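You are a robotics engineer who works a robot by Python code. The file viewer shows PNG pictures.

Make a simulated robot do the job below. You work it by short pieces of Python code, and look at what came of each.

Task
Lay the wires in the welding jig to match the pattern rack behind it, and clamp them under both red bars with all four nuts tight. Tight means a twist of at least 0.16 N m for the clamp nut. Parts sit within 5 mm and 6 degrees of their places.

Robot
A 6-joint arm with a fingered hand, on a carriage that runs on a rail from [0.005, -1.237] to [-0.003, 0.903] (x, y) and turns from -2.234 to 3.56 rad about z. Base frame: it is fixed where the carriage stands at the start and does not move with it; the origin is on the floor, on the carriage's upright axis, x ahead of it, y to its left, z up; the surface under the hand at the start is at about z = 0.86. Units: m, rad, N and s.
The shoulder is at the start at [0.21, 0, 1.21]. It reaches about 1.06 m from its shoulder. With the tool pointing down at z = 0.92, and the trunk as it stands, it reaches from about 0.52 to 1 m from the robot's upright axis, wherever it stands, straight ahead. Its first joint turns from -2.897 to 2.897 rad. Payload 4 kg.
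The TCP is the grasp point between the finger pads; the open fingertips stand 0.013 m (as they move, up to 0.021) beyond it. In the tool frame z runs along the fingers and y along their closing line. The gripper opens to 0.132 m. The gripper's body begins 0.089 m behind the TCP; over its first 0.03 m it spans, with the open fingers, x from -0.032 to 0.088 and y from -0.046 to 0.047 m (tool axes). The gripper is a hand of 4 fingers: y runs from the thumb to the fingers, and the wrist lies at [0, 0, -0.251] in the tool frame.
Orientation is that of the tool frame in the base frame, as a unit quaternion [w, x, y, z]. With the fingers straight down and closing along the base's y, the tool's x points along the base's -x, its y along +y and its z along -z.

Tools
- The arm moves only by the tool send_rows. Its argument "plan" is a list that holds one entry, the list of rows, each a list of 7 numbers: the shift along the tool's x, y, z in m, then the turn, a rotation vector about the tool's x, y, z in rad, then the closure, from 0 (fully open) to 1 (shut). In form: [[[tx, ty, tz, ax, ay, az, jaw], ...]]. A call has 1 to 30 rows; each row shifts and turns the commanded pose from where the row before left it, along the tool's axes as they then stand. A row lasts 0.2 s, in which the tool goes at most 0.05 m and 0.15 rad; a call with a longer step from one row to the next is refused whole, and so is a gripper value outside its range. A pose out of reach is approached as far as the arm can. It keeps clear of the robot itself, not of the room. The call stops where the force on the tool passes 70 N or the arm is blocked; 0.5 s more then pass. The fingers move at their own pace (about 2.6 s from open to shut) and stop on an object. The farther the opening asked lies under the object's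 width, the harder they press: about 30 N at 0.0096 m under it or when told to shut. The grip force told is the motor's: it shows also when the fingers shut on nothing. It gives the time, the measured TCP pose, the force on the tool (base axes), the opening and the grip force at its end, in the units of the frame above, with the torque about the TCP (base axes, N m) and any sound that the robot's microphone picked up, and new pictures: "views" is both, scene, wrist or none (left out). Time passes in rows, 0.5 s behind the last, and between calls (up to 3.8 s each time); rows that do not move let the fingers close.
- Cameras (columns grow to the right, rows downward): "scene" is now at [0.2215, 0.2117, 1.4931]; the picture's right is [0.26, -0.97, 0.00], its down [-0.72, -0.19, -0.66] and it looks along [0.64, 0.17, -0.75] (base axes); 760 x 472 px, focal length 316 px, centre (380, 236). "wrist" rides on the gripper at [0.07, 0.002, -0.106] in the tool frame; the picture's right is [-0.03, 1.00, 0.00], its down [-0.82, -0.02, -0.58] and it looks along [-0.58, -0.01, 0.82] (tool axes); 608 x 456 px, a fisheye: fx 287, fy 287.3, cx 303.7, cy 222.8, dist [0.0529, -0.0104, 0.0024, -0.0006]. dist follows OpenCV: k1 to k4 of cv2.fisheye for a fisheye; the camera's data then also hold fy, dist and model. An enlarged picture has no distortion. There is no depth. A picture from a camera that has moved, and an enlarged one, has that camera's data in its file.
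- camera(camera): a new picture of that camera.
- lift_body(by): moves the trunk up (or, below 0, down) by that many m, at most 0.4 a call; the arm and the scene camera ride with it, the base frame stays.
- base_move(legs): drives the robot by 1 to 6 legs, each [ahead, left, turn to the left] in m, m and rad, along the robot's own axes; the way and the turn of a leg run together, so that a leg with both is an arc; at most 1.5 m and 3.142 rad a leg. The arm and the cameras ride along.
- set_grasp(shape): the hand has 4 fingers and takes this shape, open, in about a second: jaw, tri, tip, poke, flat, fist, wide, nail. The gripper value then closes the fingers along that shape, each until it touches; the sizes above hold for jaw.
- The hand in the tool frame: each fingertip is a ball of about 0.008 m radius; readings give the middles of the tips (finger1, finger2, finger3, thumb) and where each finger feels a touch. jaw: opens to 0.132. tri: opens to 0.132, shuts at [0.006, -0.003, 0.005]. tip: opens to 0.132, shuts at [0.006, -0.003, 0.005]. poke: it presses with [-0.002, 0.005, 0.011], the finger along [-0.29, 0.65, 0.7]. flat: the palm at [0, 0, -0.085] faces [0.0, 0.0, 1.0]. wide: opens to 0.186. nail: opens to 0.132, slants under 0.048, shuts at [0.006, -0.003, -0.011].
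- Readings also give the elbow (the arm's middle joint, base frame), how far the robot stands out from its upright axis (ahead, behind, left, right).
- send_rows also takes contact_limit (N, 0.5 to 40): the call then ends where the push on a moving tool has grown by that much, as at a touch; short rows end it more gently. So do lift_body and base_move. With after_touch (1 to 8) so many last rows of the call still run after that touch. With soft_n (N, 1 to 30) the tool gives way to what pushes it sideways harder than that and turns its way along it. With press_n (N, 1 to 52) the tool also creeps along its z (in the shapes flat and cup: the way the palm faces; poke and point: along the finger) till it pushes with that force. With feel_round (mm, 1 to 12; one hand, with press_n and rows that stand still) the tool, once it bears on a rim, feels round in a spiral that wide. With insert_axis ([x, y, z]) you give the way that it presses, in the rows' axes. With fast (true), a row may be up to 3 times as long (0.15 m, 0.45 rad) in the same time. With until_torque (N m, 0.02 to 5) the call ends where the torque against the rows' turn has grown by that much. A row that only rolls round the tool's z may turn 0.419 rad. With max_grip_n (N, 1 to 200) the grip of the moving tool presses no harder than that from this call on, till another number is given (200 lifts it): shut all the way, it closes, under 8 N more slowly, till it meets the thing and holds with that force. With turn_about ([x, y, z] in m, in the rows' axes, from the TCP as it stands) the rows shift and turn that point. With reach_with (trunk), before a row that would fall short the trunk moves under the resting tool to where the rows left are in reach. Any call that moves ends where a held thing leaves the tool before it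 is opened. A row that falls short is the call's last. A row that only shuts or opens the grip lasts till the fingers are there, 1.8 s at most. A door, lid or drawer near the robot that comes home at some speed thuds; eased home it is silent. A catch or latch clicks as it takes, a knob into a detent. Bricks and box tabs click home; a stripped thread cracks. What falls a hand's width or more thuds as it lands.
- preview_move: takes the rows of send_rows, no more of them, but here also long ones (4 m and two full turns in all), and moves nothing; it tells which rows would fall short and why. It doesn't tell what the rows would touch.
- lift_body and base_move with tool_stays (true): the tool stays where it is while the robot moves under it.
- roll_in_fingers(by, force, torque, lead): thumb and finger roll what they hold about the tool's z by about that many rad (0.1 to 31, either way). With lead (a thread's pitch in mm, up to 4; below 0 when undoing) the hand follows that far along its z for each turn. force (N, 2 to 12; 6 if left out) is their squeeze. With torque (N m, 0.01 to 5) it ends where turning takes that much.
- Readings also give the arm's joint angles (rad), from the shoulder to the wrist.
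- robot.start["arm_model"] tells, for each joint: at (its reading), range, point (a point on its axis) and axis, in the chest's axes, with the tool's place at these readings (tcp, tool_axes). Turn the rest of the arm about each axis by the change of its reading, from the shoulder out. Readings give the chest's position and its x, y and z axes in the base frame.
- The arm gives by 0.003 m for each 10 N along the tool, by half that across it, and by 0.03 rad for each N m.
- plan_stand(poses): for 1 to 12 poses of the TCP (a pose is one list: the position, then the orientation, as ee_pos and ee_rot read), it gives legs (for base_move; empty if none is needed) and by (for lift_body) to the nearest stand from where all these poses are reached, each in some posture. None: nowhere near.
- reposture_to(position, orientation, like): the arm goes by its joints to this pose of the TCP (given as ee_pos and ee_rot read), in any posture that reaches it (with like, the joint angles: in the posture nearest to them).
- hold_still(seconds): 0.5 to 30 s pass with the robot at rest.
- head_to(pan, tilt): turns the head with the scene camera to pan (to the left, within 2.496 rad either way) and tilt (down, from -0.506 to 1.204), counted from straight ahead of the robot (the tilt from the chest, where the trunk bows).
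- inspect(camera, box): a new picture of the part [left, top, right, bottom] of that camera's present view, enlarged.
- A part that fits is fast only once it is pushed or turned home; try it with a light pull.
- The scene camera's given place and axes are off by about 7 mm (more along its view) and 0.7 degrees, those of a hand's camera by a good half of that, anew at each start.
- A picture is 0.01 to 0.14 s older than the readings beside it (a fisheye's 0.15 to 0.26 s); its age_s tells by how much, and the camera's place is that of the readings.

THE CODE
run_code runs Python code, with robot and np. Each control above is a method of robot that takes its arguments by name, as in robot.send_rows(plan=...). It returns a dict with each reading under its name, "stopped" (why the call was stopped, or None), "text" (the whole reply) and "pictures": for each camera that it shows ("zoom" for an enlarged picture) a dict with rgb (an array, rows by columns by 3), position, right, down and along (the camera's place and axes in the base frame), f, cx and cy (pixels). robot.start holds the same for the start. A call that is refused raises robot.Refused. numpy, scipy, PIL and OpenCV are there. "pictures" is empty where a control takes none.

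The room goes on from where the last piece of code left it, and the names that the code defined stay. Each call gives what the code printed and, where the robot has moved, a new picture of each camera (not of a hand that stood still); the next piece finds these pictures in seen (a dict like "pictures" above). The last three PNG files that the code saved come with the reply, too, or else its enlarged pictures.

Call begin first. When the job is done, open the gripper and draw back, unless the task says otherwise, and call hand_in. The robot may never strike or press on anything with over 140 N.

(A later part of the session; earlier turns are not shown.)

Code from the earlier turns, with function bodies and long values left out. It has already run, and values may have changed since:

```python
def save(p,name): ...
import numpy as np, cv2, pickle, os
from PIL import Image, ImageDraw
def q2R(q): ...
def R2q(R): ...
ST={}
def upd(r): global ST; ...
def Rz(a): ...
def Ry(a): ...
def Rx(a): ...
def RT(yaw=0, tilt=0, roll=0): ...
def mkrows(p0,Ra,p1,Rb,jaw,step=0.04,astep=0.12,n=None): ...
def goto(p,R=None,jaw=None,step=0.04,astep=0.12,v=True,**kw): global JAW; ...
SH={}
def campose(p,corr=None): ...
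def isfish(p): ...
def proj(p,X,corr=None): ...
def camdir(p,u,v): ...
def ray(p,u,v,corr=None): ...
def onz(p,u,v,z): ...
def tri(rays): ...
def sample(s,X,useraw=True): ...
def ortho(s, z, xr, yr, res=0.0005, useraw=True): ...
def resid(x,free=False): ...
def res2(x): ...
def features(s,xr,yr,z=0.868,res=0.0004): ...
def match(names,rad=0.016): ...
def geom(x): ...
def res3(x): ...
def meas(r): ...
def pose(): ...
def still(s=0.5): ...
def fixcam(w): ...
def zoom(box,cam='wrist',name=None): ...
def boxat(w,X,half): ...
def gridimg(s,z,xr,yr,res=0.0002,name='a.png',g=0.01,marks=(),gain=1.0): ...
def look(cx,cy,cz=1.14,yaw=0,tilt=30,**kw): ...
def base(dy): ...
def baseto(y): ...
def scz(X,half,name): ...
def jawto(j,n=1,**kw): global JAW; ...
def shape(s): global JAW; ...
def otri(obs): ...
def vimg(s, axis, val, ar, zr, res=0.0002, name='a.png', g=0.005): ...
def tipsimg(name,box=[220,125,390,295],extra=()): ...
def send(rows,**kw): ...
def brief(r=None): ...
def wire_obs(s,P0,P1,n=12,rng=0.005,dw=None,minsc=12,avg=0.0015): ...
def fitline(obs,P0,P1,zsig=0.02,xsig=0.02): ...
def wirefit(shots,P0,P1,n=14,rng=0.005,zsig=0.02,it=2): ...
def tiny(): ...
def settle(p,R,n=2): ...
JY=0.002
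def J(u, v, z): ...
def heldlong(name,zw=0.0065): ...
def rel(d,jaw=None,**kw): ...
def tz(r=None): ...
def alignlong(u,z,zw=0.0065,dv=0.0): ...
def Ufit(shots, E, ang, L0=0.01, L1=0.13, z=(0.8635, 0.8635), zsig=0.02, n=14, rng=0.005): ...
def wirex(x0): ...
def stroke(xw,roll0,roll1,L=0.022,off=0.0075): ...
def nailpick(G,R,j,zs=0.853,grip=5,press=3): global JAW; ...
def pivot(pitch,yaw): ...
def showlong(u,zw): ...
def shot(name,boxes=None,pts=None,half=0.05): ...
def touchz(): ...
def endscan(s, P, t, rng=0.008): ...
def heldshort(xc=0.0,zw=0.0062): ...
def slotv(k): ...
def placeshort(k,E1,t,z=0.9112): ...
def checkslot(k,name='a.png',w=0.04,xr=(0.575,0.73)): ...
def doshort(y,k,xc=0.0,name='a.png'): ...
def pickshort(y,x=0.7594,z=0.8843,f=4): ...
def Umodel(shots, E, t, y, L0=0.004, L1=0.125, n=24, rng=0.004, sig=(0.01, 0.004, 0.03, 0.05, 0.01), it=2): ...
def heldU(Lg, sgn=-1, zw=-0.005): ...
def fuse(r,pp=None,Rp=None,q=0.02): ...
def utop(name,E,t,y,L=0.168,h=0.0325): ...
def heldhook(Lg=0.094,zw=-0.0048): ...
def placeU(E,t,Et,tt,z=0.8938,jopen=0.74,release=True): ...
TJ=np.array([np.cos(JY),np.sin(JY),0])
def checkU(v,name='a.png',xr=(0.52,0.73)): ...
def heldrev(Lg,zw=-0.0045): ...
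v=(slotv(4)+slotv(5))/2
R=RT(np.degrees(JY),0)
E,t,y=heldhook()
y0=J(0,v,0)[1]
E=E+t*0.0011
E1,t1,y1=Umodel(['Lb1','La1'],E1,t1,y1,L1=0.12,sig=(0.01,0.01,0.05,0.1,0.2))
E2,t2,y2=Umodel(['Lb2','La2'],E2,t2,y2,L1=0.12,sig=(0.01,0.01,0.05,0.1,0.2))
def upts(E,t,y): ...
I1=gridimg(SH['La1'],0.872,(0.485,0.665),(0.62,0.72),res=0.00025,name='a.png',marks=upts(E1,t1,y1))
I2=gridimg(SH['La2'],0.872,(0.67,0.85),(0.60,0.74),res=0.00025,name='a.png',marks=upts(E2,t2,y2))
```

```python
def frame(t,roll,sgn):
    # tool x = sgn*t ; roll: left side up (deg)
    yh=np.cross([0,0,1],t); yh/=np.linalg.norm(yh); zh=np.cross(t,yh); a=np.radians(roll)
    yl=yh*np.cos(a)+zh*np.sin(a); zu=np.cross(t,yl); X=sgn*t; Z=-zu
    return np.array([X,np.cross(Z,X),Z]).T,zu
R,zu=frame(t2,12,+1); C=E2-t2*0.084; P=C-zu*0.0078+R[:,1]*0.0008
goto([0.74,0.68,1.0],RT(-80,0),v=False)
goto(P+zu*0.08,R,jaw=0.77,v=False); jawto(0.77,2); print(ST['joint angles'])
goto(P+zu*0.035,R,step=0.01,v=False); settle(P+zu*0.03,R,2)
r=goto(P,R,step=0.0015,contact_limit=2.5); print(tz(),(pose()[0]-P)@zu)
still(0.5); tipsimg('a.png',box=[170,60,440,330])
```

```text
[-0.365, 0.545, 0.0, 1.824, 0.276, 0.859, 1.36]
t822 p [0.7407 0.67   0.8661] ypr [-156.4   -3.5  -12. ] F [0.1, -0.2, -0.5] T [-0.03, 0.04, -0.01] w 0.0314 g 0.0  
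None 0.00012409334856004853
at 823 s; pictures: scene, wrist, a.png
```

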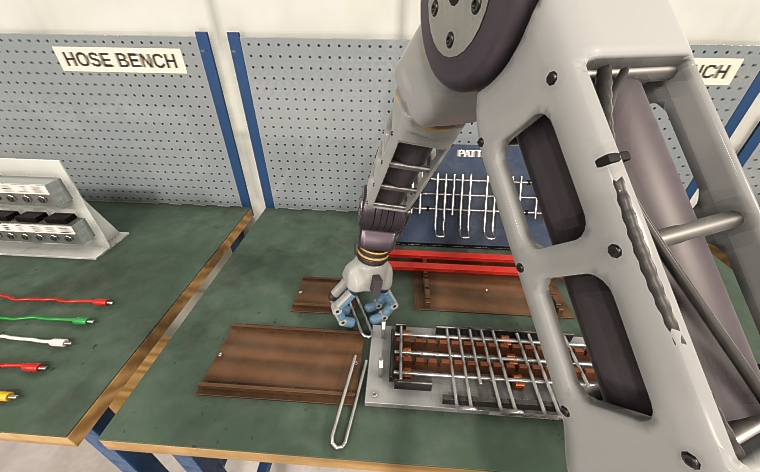

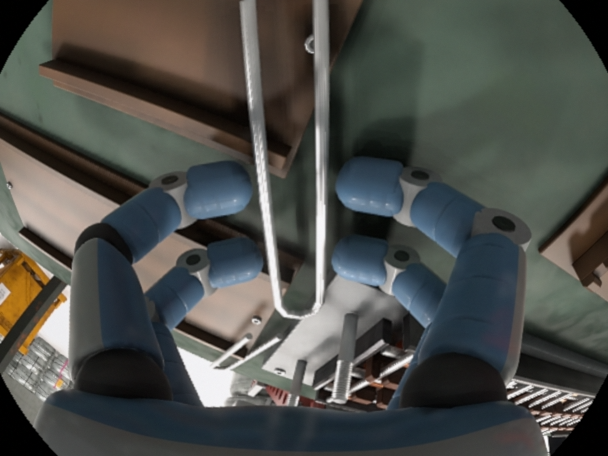

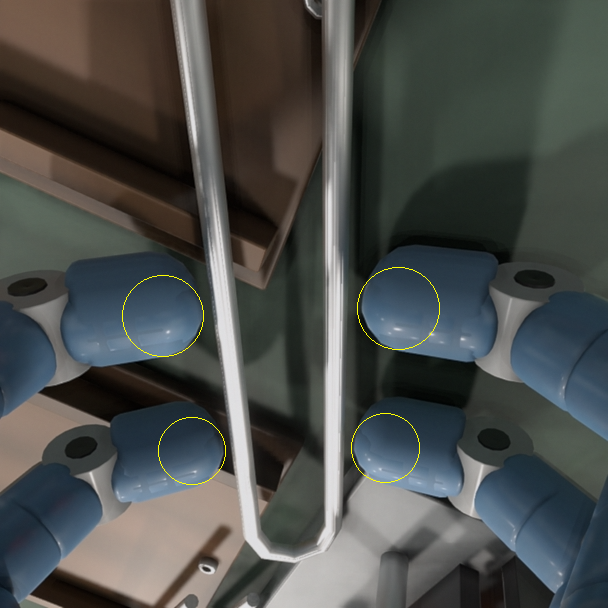

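```python
r=jawto(1.0,5,max_grip_n=6); brief(r)
if touchz() is not None:
    r=rel([0,0,0.012],step=0.003,contact_limit=4); r=still(2); print(r['mean force'],tz())
```

```text
t825 p [0.7407 0.67   0.8661] ypr [-156.4   -3.5  -12. ] F [0.9, 0.0, 2.3] T [-0.07, -0.01, -0.05] w 0.0227 g 5.4  {'mean force': [0.2, -0.41, 1.29], 'touch': [[0.0175, 0.0121, -0.0075], [-0.0188, 0.0133, -0.0068], [-0.0179, -0.0144, -0.0098], [0.0172, -0.0133, -0.0095]]}
t826 p [0.7408 0.67   0.8781] ypr [-156.5   -3.5  -12. ] F [0.1, 0.5, -0.6] T [0.0, -0.01, 0.01] w 0.0221 g 6.7  {'touch': [[0.0176, 0.0129, -0.0042], [-0.019, 0.0122, -0.005], [-0.0173, -0.0122, -0.0104], [0.0182, -0.0122, -0.0099]]}
[-0.12, 0.06, -0.53] [[17.2, 12.5, -4.3], [-19.4, 13.4, -5.0], [-17.9, -12.3, -10.7], [19.3, -13.3, -10.5]]
at 828 s; pictures: scene, wrist
```

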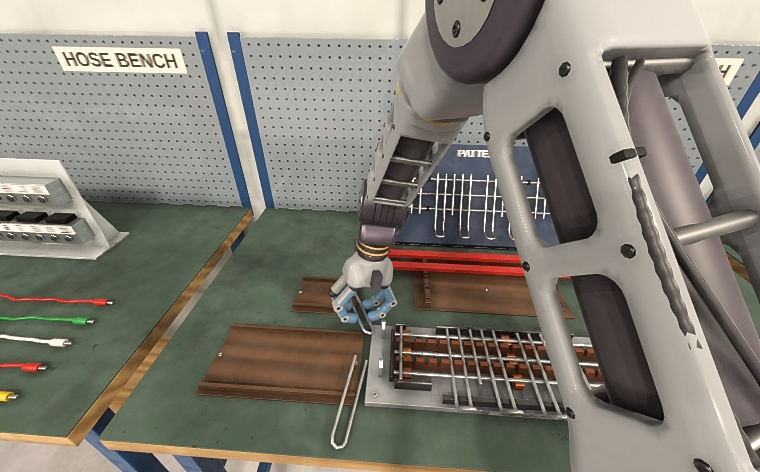

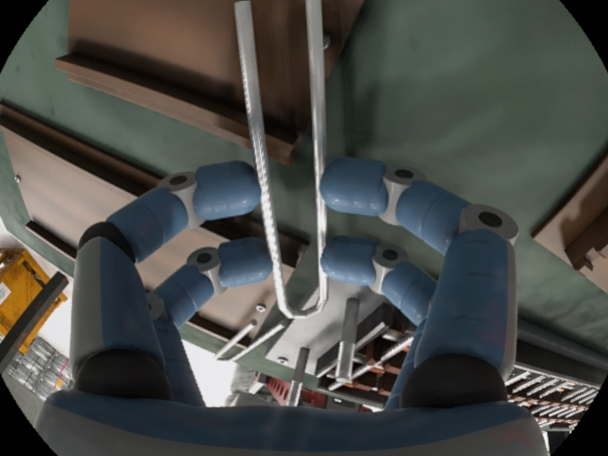

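```python
rel([0,0,0.065],step=0.008,v=False)
r=goto([0.72,0.78,0.945],RT(-150,0),step=0.01,astep=0.04,v=False); print(tz())
r=goto([0.647,0.80,0.93],RT(0,0),step=0.01,astep=0.06,v=False); print(tz())
if touchz() is not None:
    r=goto([0.647,0.80,0.88],RT(0,0),step=0.005,v=False,contact_limit=3)
    r=goto([0.647,0.80,0.8712],RT(0,0),step=0.0015,contact_limit=2.5)
    jawto(0.75,3); rel([0,0,0.02],step=0.006,v=False); rel([0,0,0.06],v=False)
    shot('L2',pts=[[0.60,0.80,0.8755],[0.68,0.80,0.8755]],half=0.05)
    E,t,y=Umodel(['L2'],np.array([0.563,0.80,0.8757]),np.array([-1.,0,0]),np.array([0,-1.,0]),sig=(0.01,0.0003,0.05,0.003,0.003)); print(E,t,y)
    gridimg(SH['L2'],0.8757,(0.545,0.725),(0.76,0.84),res=0.0003,name='a.png',marks=upts(E,t,y))
```

```text
[[17.0, 13.9, -4.2], [-18.6, 13.2, -5.2], [-17.7, -11.3, -9.8], [18.8, -13.5, -9.4]]
[[16.7, 13.0, -4.3], [-20.6, 13.3, -4.8], [-17.7, -12.2, -9.7], [19.1, -13.4, -9.6]]
t847 p [0.647  0.8    0.8713] ypr [ 0.  0. -0.] F [0.1, -0.9, -0.6] T [-0.02, 0.04, 0.03] w 0.0217 g 6.0  {'touch': [[0.0167, 0.0129, -0.0036], [-0.0192, 0.0127, -0.0046], [-0.0176, -0.0137, -0.0102], [0.0187, -0.0133, -0.0104]]}
U fit res 0.00 n 48 ends [-1.5 -1.5]
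[0.5645 0.7976 0.8757] [-0.9994 -0.0341 -0.0003] [ 0.0341 -0.9994  0.    ]
at 851 s; pictures: scene, wrist, a.png
```

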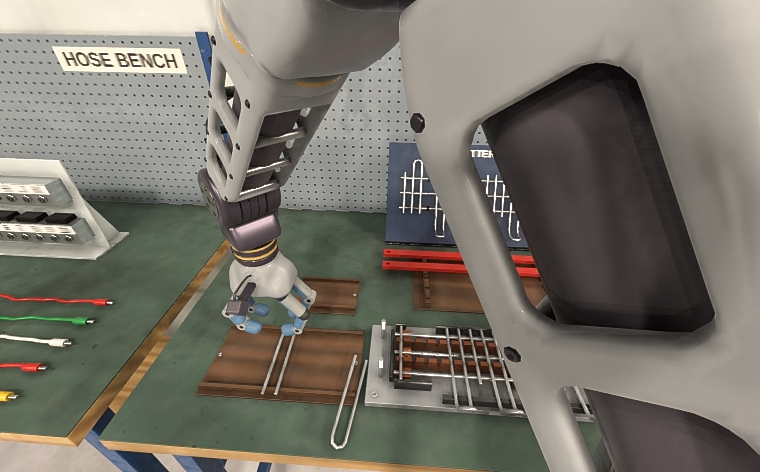

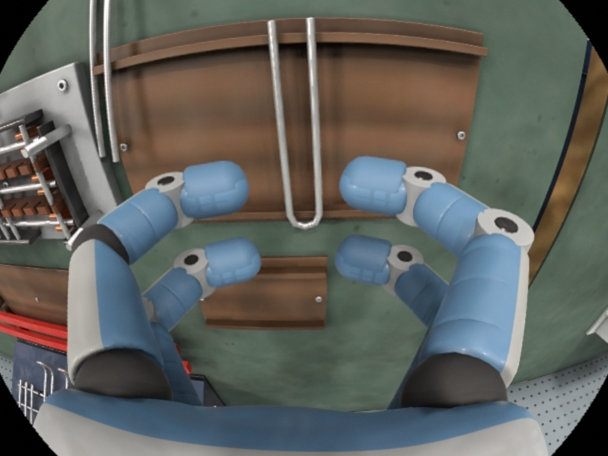

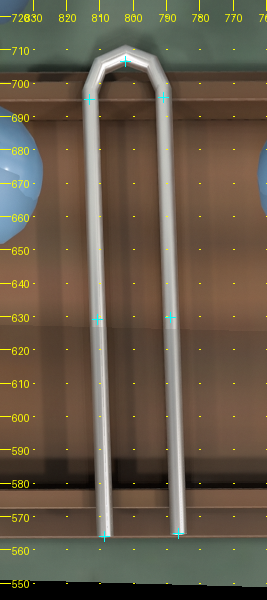

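```python
def pickloop(E,t,Lg=0.064):
    R,zu=frame(np.array([t[0],t[1],0])/np.hypot(t[0],t[1]),0,+1); P=E-t*Lg+R[:,1]*0.0008; P[2]=0.8682
    goto(P+[0,0,0.05],R,jaw=0.73,v=False); jawto(0.73,2); goto(P+[0,0,0.025],R,step=0.012,v=False); settle(P+[0,0,0.02],R,1)
    r=goto(P,R,step=0.003,contact_limit=3)
    if r['stopped']: return False
    r=jawto(1.0,5,max_grip_n=6); print(r['gripper_width'],tz())
    r=goto(P+[0,0,0.008],R,step=0.003,v=False); r=still(3); print(r['gripper_width'],r['mean force'],tz())
    return touchz() is not None
def heldloop(Lg=0.064,zw=-0.0045):
    p,R=pose(); t=R[:,0]; y=np.cross(-R[:,2],t); E0=p+t*Lg+R[:,2]*zw
    shot('hu',pts=[p+R@np.array([a,0,zw]) for a in (Lg-0.004,0.02,-0.02,-0.055)],half=0.028)
    E,t,y=Umodel(['hu'],E0,t,y,sig=(0.01,0.003,0.03,0.05,0.03))
    print('tool E',R.T@(E-p),'yaw %.1f pitch %.1f roll %.1f'%(np.degrees(np.arctan2(t[1],t[0])),np.degrees(np.arcsin(t[2])),np.degrees(np.arcsin(y[2]))),'E',E)
    return E,t,y
def overloop(v):
    R=RT(np.degrees(JY),0)
    rel([0,0,0.075],step=0.01,v=False)
    r=goto(J(-0.054+0.064,v,0.95),R,step=0.015,astep=0.06,v=False); print(tz(),ST['joint angles'])
    goto(J(-0.054+0.064,v,0.908),R,step=0.005,contact_limit=3,v=False); settle(J(-0.054+0.064,v,0.905),R,1)
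    E,t,y=heldloop(); y0=J(0,v,0)[1]
    gridimg(SH['hu'],0.894,(0.58,0.77),(y0-0.045,y0+0.045),res=0.00025,name='a.png',marks=upts(E,t,y))
    return E,t,y
v=(slotv(16)+slotv(17))/2
if pickloop(E,t): E,t,y=overloop(v)
```

```text
t856 p [0.6284 0.8004 0.8683] ypr [ 2.  0. -0.] F [0.9, 0.1, 0.6] T [0.0, 0.02, 0.03] w 0.0352 g 0.0  
0.0228 [[16.7, 12.0, -7.4], [-19.2, 13.2, -6.5], [-17.1, -13.4, -7.9], [18.3, -14.0, -8.1]]
0.0218 [0.02, 0.05, -0.35] [[16.4, 12.5, -6.3], [-19.5, 13.4, -5.6], [-17.2, -13.8, -6.6], [20.9, -15.0, -5.9]]
[[16.0, 12.9, -5.9], [-19.8, 11.4, -6.1], [-15.2, -14.3, -5.8], [21.1, -13.5, -6.1]] [0.476, 0.316, 0.0, 2.182, -0.005, 0.642, -2.03]
U fit res 0.05 n 40 ends [-0.5 -0.5]
tool E [ 0.0635 -0.0017 -0.0037] yaw -178.9 pitch -0.7 roll -0.2 E [0.6006 0.2182 0.9088]
at 876 s; pictures: scene, wrist, a.png
```

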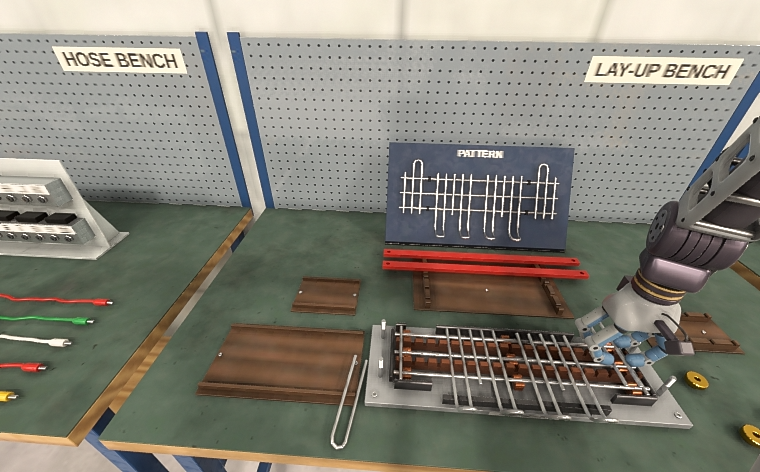

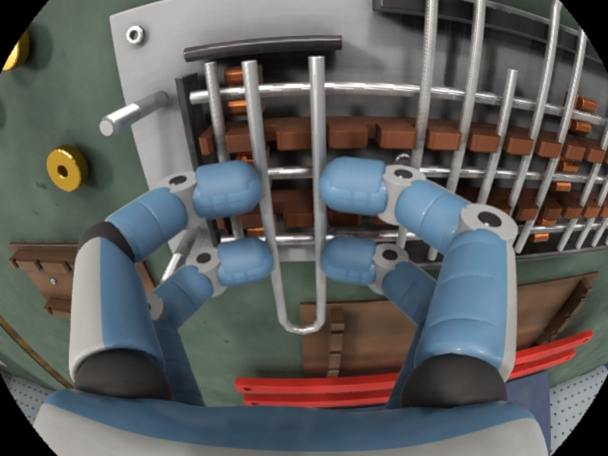

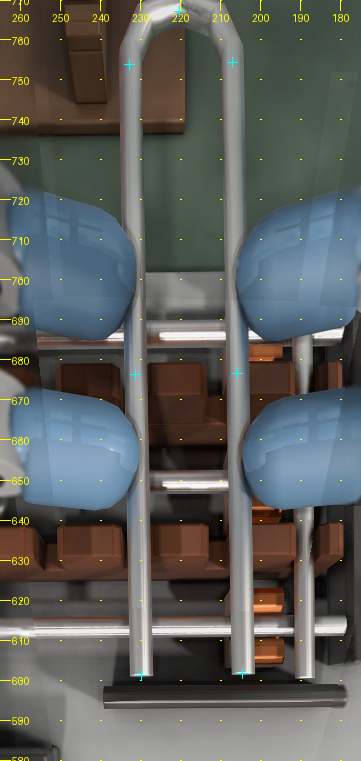

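```python
placeU(E,t,J(-0.0533,v+0.0008,0),-TJ,jopen=0.75)
checkU(v,xr=(0.58,0.77))
```

```text
t879 p [0.6641 0.2214 0.8939] ypr [-0.8  0.7  0.1] F [0.4, -0.2, -0.6] T [-0.01, 0.02, -0.01] w 0.0215 g 6.0  {'touch': [[0.0166, 0.0119, -0.007], [-0.0197, 0.0122, -0.0059], [-0.0166, -0.0145, -0.0064], [0.021, -0.0133, -0.006]]}
0.0319 None
at 885 s; pictures: scene, wrist, a.png
```

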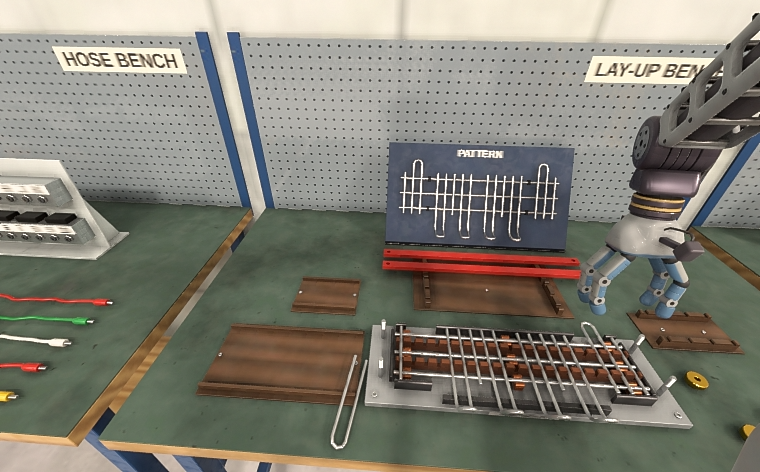

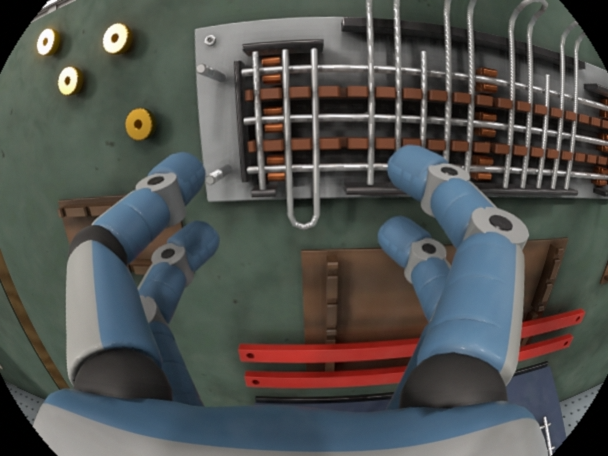

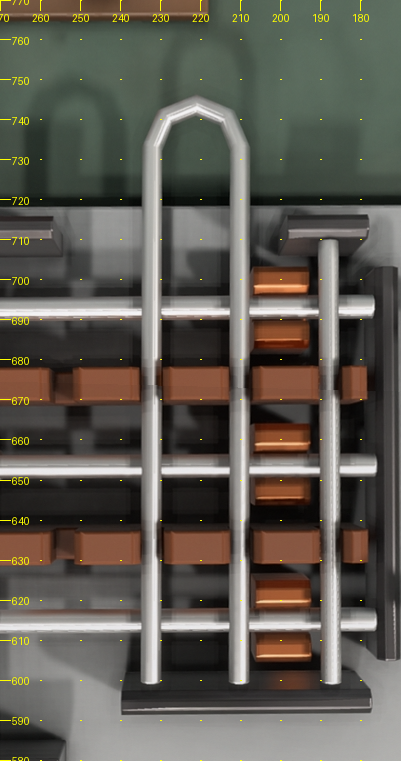

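```python
R,zu=frame(t1,14,+1); C=E1-t1*0.110; P=C-zu*0.0085+R[:,1]*0.0008; print(C,P)
goto([0.64,0.55,1.02],RT(-90,0),v=False)
goto(P+[0,0,0.10],R,jaw=0.77,v=False); jawto(0.77,2); print(ST['joint angles'])
goto(P+zu*0.04,R,step=0.01,v=False,contact_limit=3); settle(P+zu*0.03,R,2)
r=goto(P-zu*0.002,R,step=0.0015,contact_limit=2.5); print(tz(),(pose()[0]-P)@zu)
still(0.5); tipsimg('a.png',box=[170,60,440,330])
```

```text
[0.5336 0.6692 0.8688] [0.5344 0.6703 0.8604]
[-0.707, 0.093, 0.0, 2.517, 0.33, 0.312, 2.117]
t902 p [0.5344 0.6718 0.8639] ypr [172.4   3.9 -13.8] F [0.2, 1.0, 1.4] T [-0.04, 0.06, -0.04] w 0.0301 g 0.0 STOP:stopped in row 23: the force on the tool changed by as much as was ask {'touch': [None, [-0.0237, 0.0251, -0.004], None, None]}
[None, [-23.7, 25.1, -4.0], None, None] 0.0029941486404312457
at 902 s; pictures: scene, wrist, a.png
```

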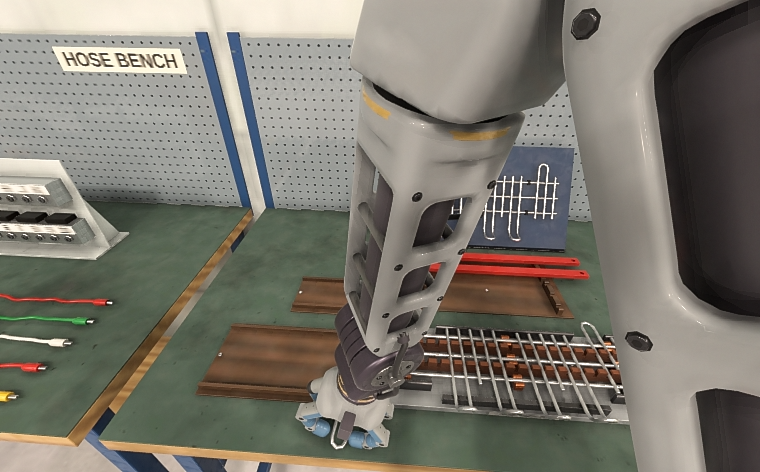

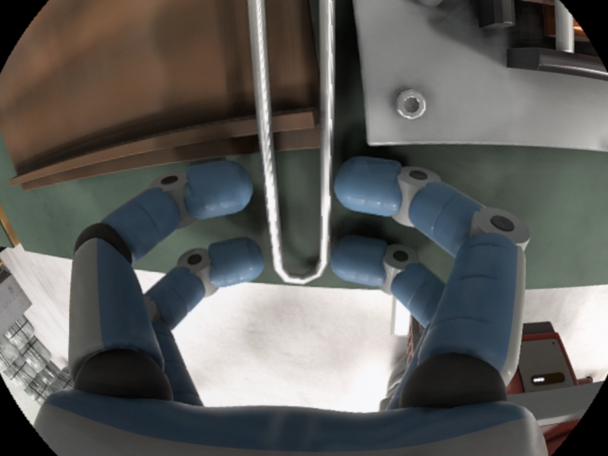

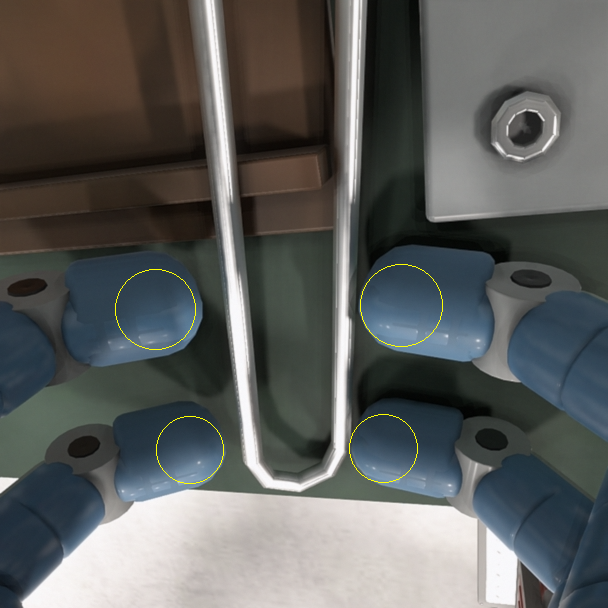

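```python
r=send([[0,0,0,0,0,0,0.77]]*2,press_n=2.5)
JAW=1.0; r=send([[0,0,0,0,0,0,1.0]]*5,press_n=2.5,max_grip_n=7); brief(r)
if touchz() is not None:
    r=rel([0,0,0.008],step=0.002,contact_limit=4); r=still(1.5); print(r['mean force'],tz())
```

```text
t905 p [0.5355 0.6737 0.8653] ypr [172.4   4.  -13.8] F [1.0, 0.5, 0.7] T [0.0, 0.0, -0.01] w 0.0087 g 6.9 STOP:stopped in row 5: the held thing left the tool; the commanded pose is  {'mean force': [0.19, -1.39, 3.4], 'touch': [None, [-0.0213, 0.0021, -0.0084], [-0.0165, -0.002, -0.008], None]}
at 905 s; pictures: scene, wrist
```

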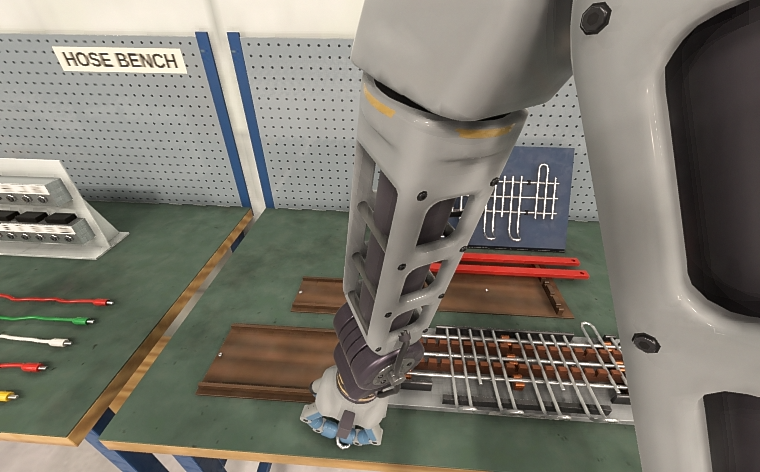

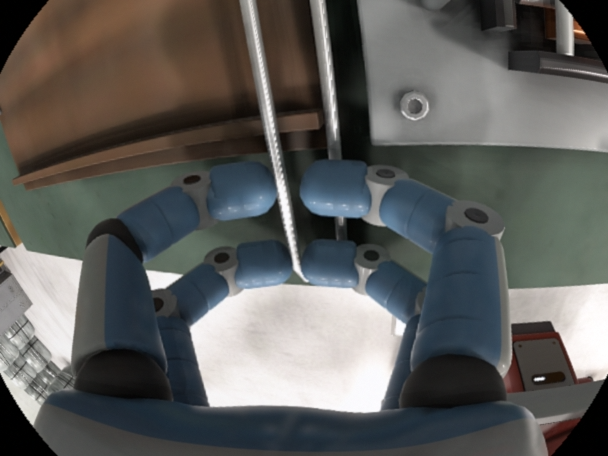

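```python
r=jawto(1.0,5,max_grip_n=8); brief(r); print(r['fingertips'])
still(0.5); tipsimg('a.png',box=[170,60,440,330]); _=scz(np.array([0.55,0.665,0.87]),0.06,'b.png')
```

```text
t906 p [0.5355 0.6737 0.8653] ypr [172.4   4.  -13.8] F [-0.1, 0.6, 2.2] T [-0.04, 0.01, 0.01] w 0.0049 g 7.8  {'mean force': [0.26, 0.4, 1.45], 'touch': [[0.014, 0.0005, -0.0066], [-0.021, 0.0015, -0.0061], [-0.0171, -0.0028, -0.0064], [0.0193, -0.0041, -0.0085]]}
[[0.0186, 0.0067, -0.0131], [-0.0171, 0.007, -0.012], [-0.0181, -0.0094, -0.0117], [0.0185, -0.0106, -0.0122]]
at 907 s; pictures: scene, wrist, a.png, b.png
```

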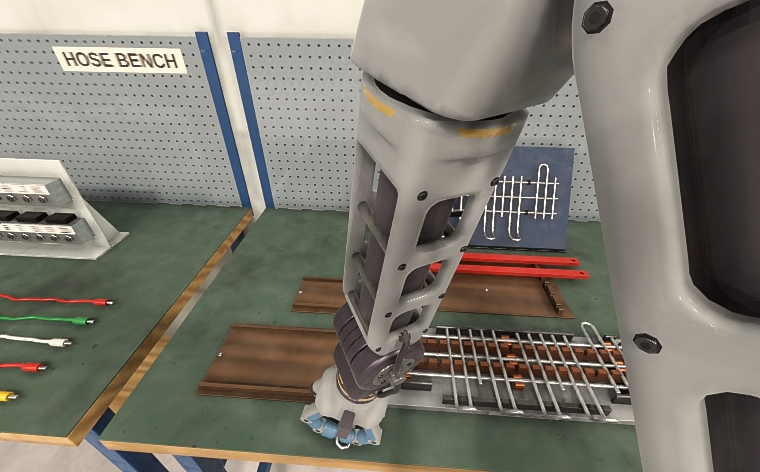

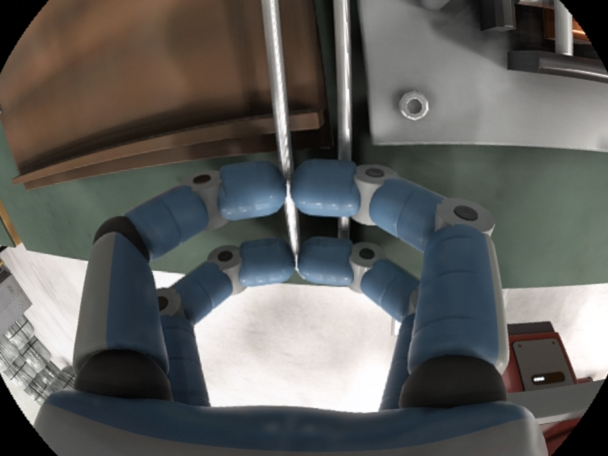

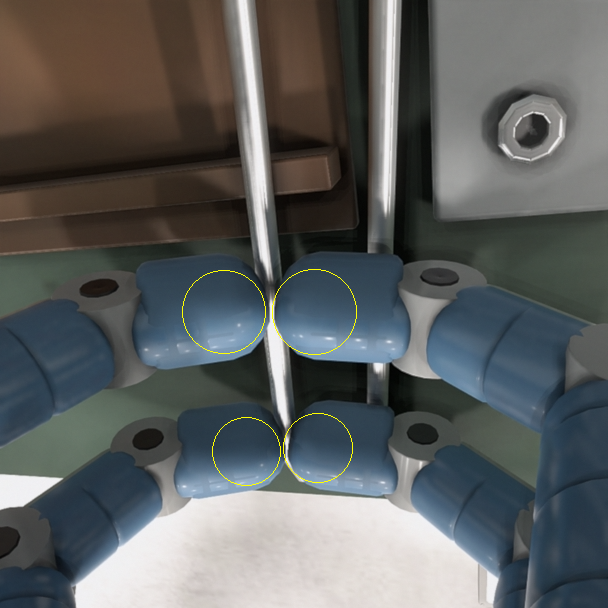

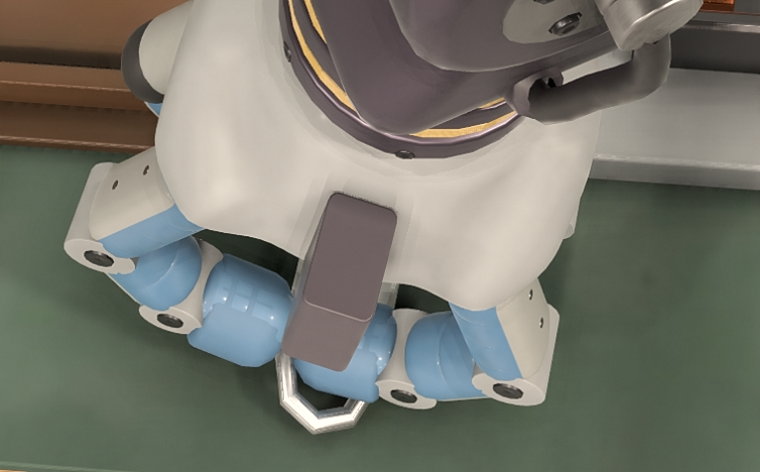

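```python
r=rel([0,0,0.014],step=0.002,contact_limit=4); print(tz())
if not r['stopped']: r=rel([0,0,0.018],step=0.003); 
r=still(1); print(r['mean force'],tz())
tipsimg('a.png',box=[170,20,440,290]); _=scz(np.array([0.57,0.665,0.89]),0.07,'b.png')
```

```text
t909 p [0.5351 0.6733 0.8791] ypr [172.4   4.  -13.8] F [-0.6, 0.4, -1.0] T [0.02, -0.02, 0.0] w 0.0041 g 8.5  {'touch': [[0.0139, 0.0003, -0.0067], [-0.021, 0.0014, -0.0068], [-0.0162, -0.0028, -0.0071], [0.0204, -0.0041, -0.0068]]}
[[13.9, 0.3, -6.7], [-21.0, 1.4, -6.8], [-16.2, -2.8, -7.1], [20.4, -4.1, -6.8]]
t911 p [0.5351 0.6726 0.897 ] ypr [172.4   4.  -13.8] F [-0.3, 0.6, -0.3] T [0.03, 0.01, 0.05] w 0.0041 g 8.3  {'touch': [[0.0132, 0.0016, -0.0059], [-0.0213, 0.0008, -0.0066], [-0.0164, -0.0025, -0.0073], [0.0198, -0.0043, -0.007]]}
[0.14, -0.01, -0.27] [[13.4, -0.1, -5.7], [-21.2, 0.9, -7.4], [-16.5, -3.2, -7.4], [20.2, -3.5, -6.9]]
at 912 s; pictures: scene, wrist, a.png, b.png
```

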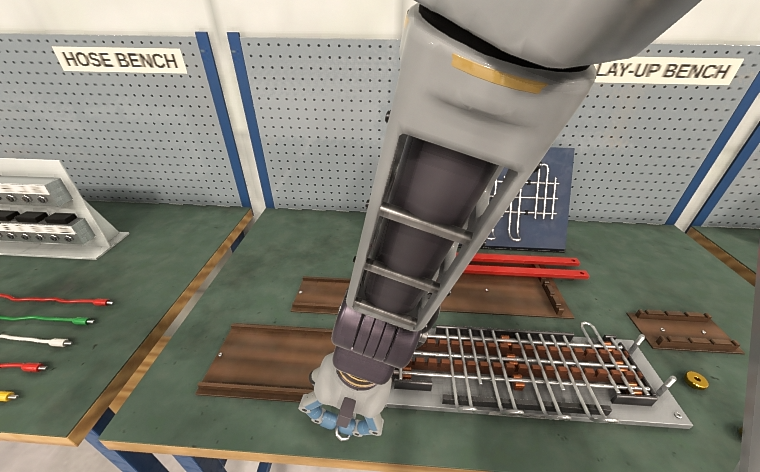

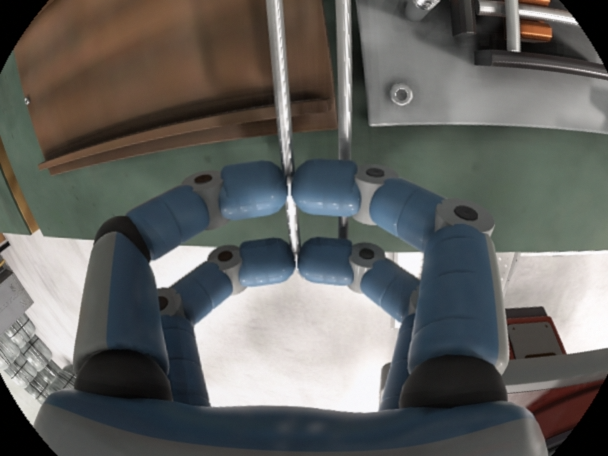

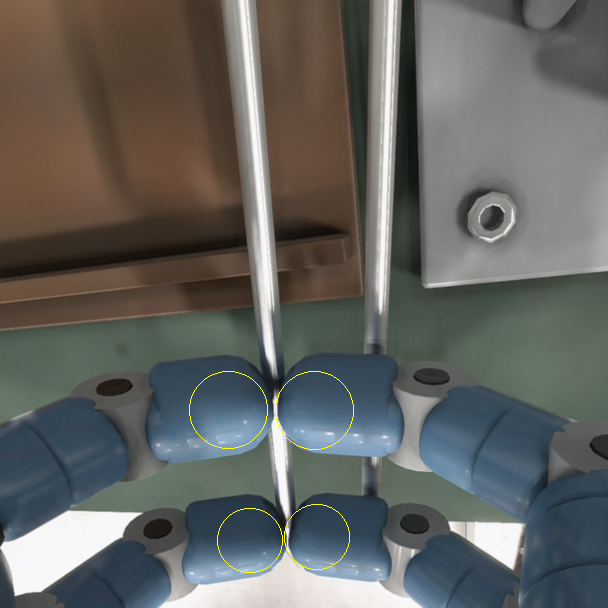

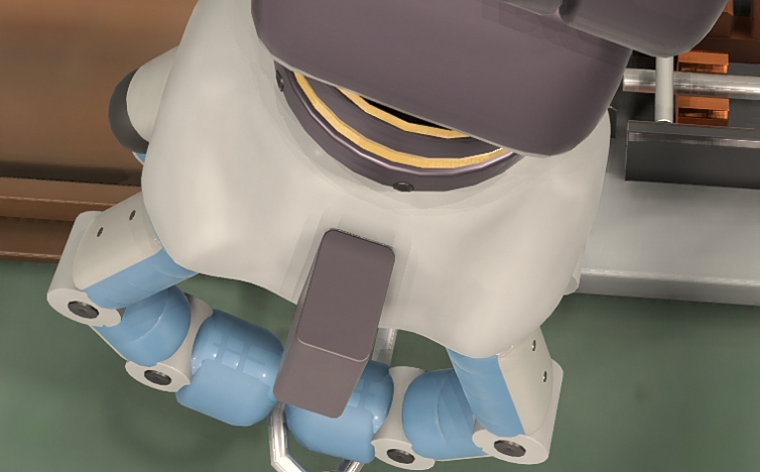

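```python
rel([0,0,0.012],step=0.004,v=False)
p,R=pose(); r=goto([0.57,0.79,0.91],R,step=0.008,v=False); print(tz())
r=goto([0.62,0.80,0.91],RT(-175,0),step=0.006,astep=0.03,v=False); print(tz())
r=goto([0.676,0.80,0.91],RT(0,0),step=0.006,astep=0.05,v=False); print(tz())
if touchz() is not None:
    shot('hu',pts=[pose()[0]+[a,0.01,0] for a in(-0.06,-0.02,0.025)],half=0.035)
    gridimg(SH['hu'],0.913,(0.585,0.73),(0.76,0.85),res=0.0003,name='a.png')
    r=goto([0.676,0.80,0.885],RT(0,0),step=0.004,v=False,contact_limit=2.5)
    r=goto([0.676,0.80,0.8765],RT(0,0),step=0.0015,contact_limit=2.5)
```

```text
[[13.9, 0.8, -6.1], [-21.2, 1.6, -7.1], [-16.3, -3.6, -7.4], [20.6, -4.4, -7.1]]
[[13.9, 1.4, -5.9], [-21.2, 1.7, -6.8], [-16.5, -2.8, -7.2], [21.0, -4.6, -7.9]]
[[14.1, 1.7, -5.4], [-20.6, 0.6, -6.9], [-16.4, -2.9, -7.3], [21.0, -3.5, -6.2]]
t937 p [0.676  0.7999 0.8765] ypr [ 0. -0. -0.] F [-0.4, 0.0, 0.2] T [-0.04, 0.02, -0.02] w 0.0044 g 7.9  {'touch': [[0.0142, 0.0012, -0.0058], [-0.021, 0.0, -0.0075], [-0.0158, -0.0031, -0.0072], [0.0204, -0.004, -0.0058]]}
at 937 s; pictures: scene, wrist, a.png
```

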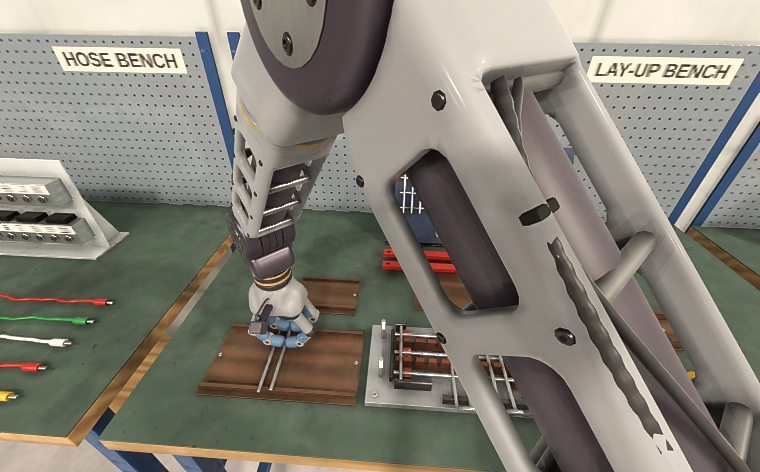

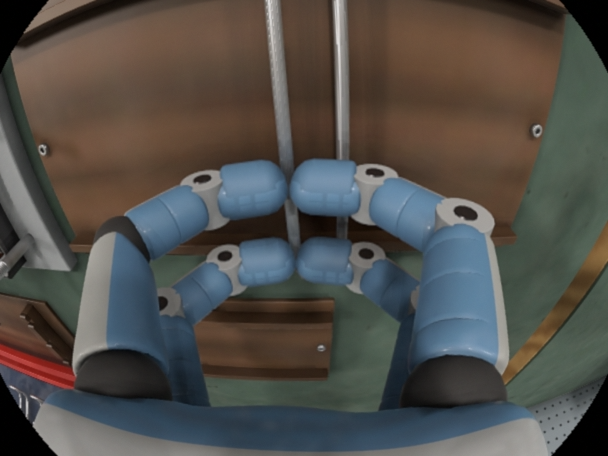

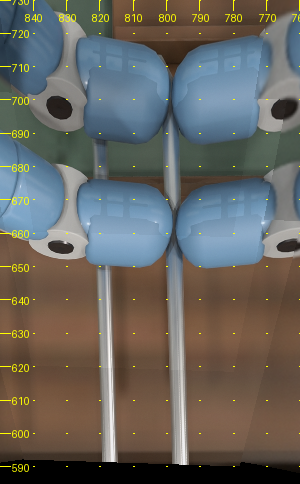

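```python
r=jawto(0.88,3); print(tz()); rel([0,0,0.02],step=0.004,v=False); goto([0.645,0.808,0.955],RT(0,0),jaw=0.6,v=False)
shot('L1',pts=[[0.60,0.81,0.8755],[0.68,0.81,0.8755]],half=0.05)
E,t,y=Umodel(['L1'],np.array([0.566,0.808,0.8757]),np.array([-1.,0,0]),np.array([0,-1.,0]),sig=(0.01,0.0003,0.05,0.003,0.003),rng=0.007); print(E,t,y)
gridimg(SH['L1'],0.8757,(0.545,0.725),(0.77,0.85),res=0.0003,name='a.png',marks=upts(E,t,y))
```

```text
None
U fit res 0.01 n 48 ends [-1.9 -1.9]
[0.568  0.8061 0.8761] [-0.9993 -0.0386  0.0001] [ 0.0386 -0.9993  0.0002]
at 941 s; pictures: scene, wrist, a.png
```

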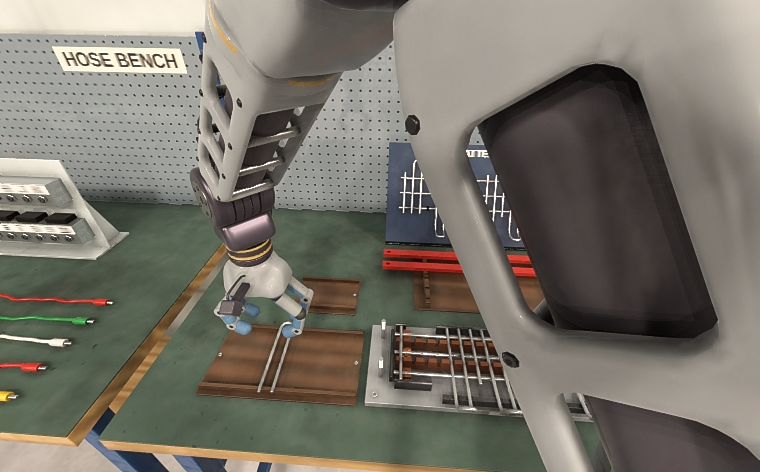

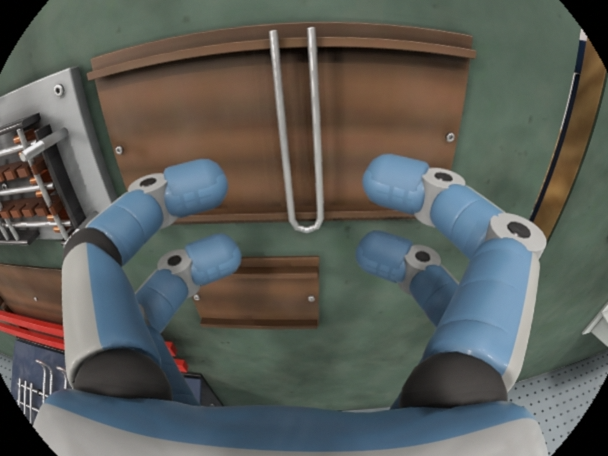

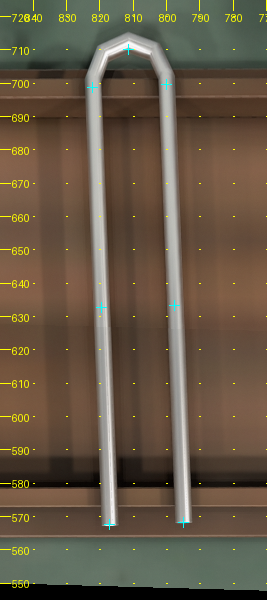

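```python
v=(slotv(1)+slotv(2))/2
if pickloop(E,t): E,t,y=overloop(v)
```

```text
t947 p [0.6319 0.8094 0.868 ] ypr [ 2.2 -0.  -0. ] F [-0.1, -0.4, -0.1] T [0.0, 0.04, 0.0] w 0.0344 g 0.2  
0.0233 [[17.8, 12.5, -9.8], [-17.9, 12.6, -10.6], [-17.9, -14.1, -8.8], [18.8, -14.1, -10.2]]
0.022 [-0.1, 0.05, -0.33] [[16.6, 11.9, -6.3], [-19.3, 13.0, -5.2], [-16.9, -13.7, -6.5], [20.0, -14.8, -4.5]]
[[17.3, 11.7, -5.8], [-21.3, 13.0, -4.7], [-18.4, -13.4, -6.0], [22.0, -13.6, -5.0]] [-0.33, 0.286, 0.0, 2.238, 0.002, 0.616, -1.229]
U fit res 0.08 n 42 ends [0.7 0.9]
tool E [ 0.0648 -0.0009 -0.0051] yaw -179.4 pitch 0.8 roll -0.8 E [0.5987 0.549  0.91  ]
at 962 s; pictures: scene, wrist, a.png
```

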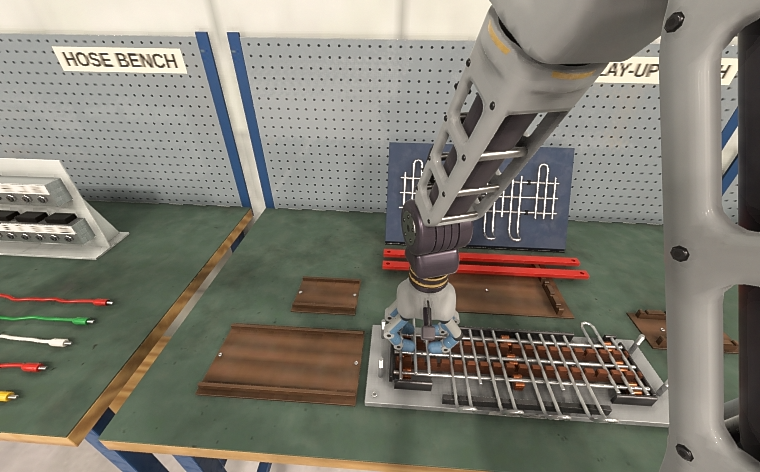

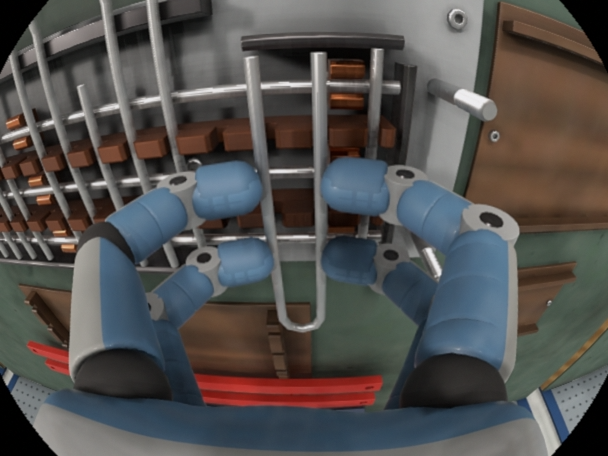

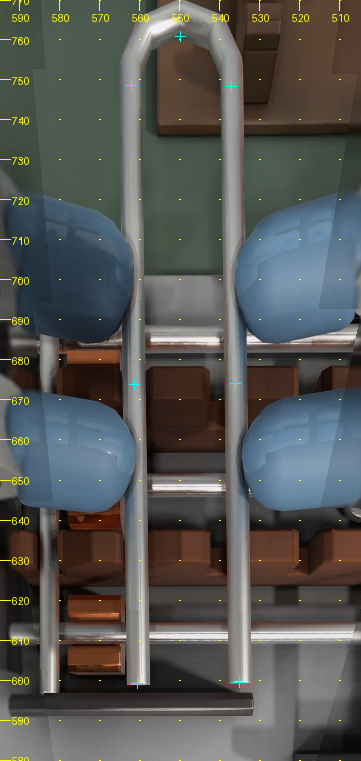

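```python
Et=J(-0.054,v+0.0004,0); Et[0]=E[0]+0.0002
placeU(E,t,Et,-TJ,jopen=0.75)
checkU(v,xr=(0.58,0.77))
```

```text
t966 p [0.6638 0.5507 0.8936] ypr [-0.4 -0.8  0. ] F [0.0, 1.5, -1.0] T [-0.03, 0.03, 0.01] w 0.0218 g 5.8  {'touch': [[0.017, 0.0114, -0.0063], [-0.0206, 0.0131, -0.0045], [-0.017, -0.0139, -0.0048], [0.0222, -0.0146, -0.0052]]}
0.0328 None
at 971 s; pictures: scene, wrist, a.png
```

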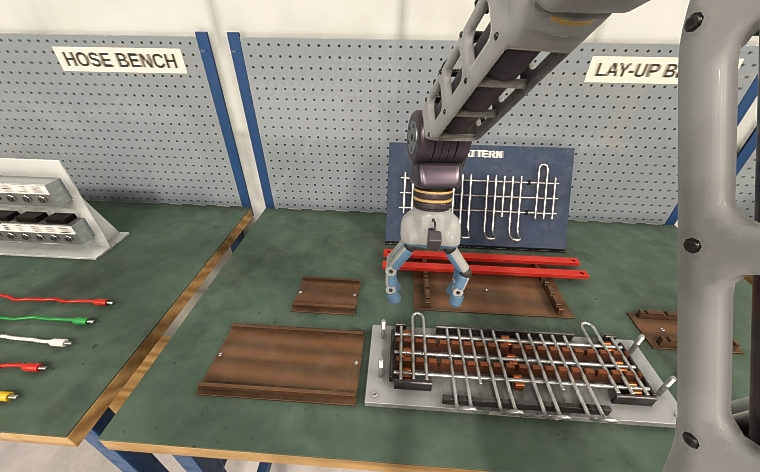

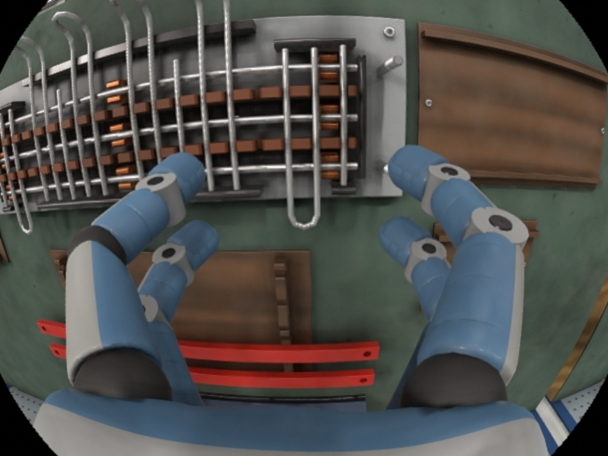

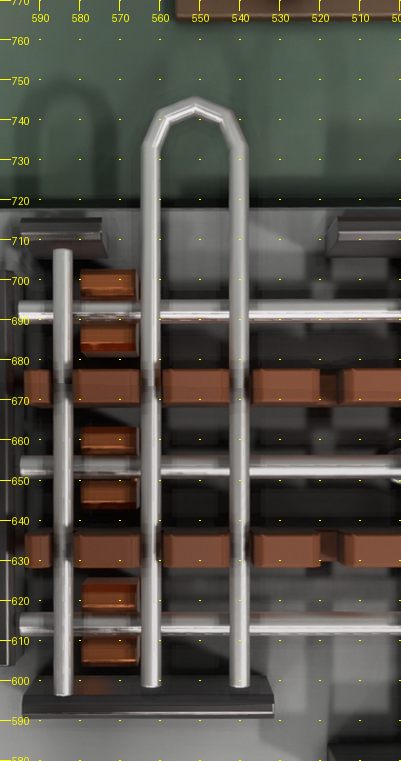

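```python
shape('jaw')
ys=[0.61,0.52,0.43,0.34,0.25,0.16]
for i,yy in enumerate(ys):
    goto([0.665,yy,1.01],RT(0,20),v=False)
    shot('v%d'%i,pts=[[0.655,yy+b,0.889] for b in(-0.055,0.05)],half=0.07)
for k in range(19):
    if k in(3,9,15): continue
    yk=J(0,slotv(k),0)[1]; near=['v%d'%i for i,yy in enumerate(ys) if abs(yy+0.006-yk)<0.1]
    A,B,e,m=wirefit(near,[0.602,yk,0.889],[0.706,yk,0.889],n=27,rng=0.003)
    print(k,near,'y %.1f %.1f  z %.1f %.1f'%((A[1]-yk)*1000,(B[1]-yk)*1000,A[2]*1000,B[2]*1000),e,m)
I=vimg(SH['v1'],'y',0.5835,(0.585,0.72),(0.872,0.905),res=0.00012,name='a.png')
I=vimg(SH['v4'],'y',0.1875,(0.585,0.72),(0.872,0.905),res=0.00012,name='b.png')
```

```text
0 ['v0', 'v1'] y 1.6 1.7  z 886.2 886.2 0.04 54
1 ['v0', 'v1'] y 1.5 1.6  z 886.3 886.1 0.05 49
2 ['v0', 'v1'] y 1.2 1.3  z 886.0 886.7 0.04 46
4 ['v1', 'v2'] y 1.0 1.5  z 889.3 890.9 0.03 52
5 ['v1', 'v2'] y 1.2 1.5  z 890.0 890.5 0.04 51
6 ['v1', 'v2'] y 1.2 1.6  z 890.0 890.3 0.02 50
7 ['v1', 'v2', 'v3'] y 0.1 1.3  z 888.4 888.3 0.28 75
8 ['v2', 'v3'] y 0.2 1.5  z 886.5 886.3 0.02 50
10 ['v2', 'v3'] y -0.2 0.0  z 886.1 886.0 0.02 49
11 ['v2', 'v3', 'v4'] y 0.1 0.4  z 888.3 888.3 0.23 74
12 ['v3', 'v4'] y -0.3 -0.4  z 890.5 890.3 0.03 51
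13 ['v3', 'v4'] y -0.0 0.2  z 890.3 890.4 0.03 52
14 ['v3', 'v4'] y -0.1 0.2  z 889.9 890.9 0.11 52
16 ['v4', 'v5'] y 0.8 0.1  z 891.9 891.9 0.02 48
17 ['v4', 'v5'] y 1.0 0.3  z 891.9 891.8 0.03 50
18 ['v4', 'v5'] y -0.0 0.3  z 892.0 891.7 0.04 52
at 981 s; pictures: scene, wrist, a.png, b.png
```

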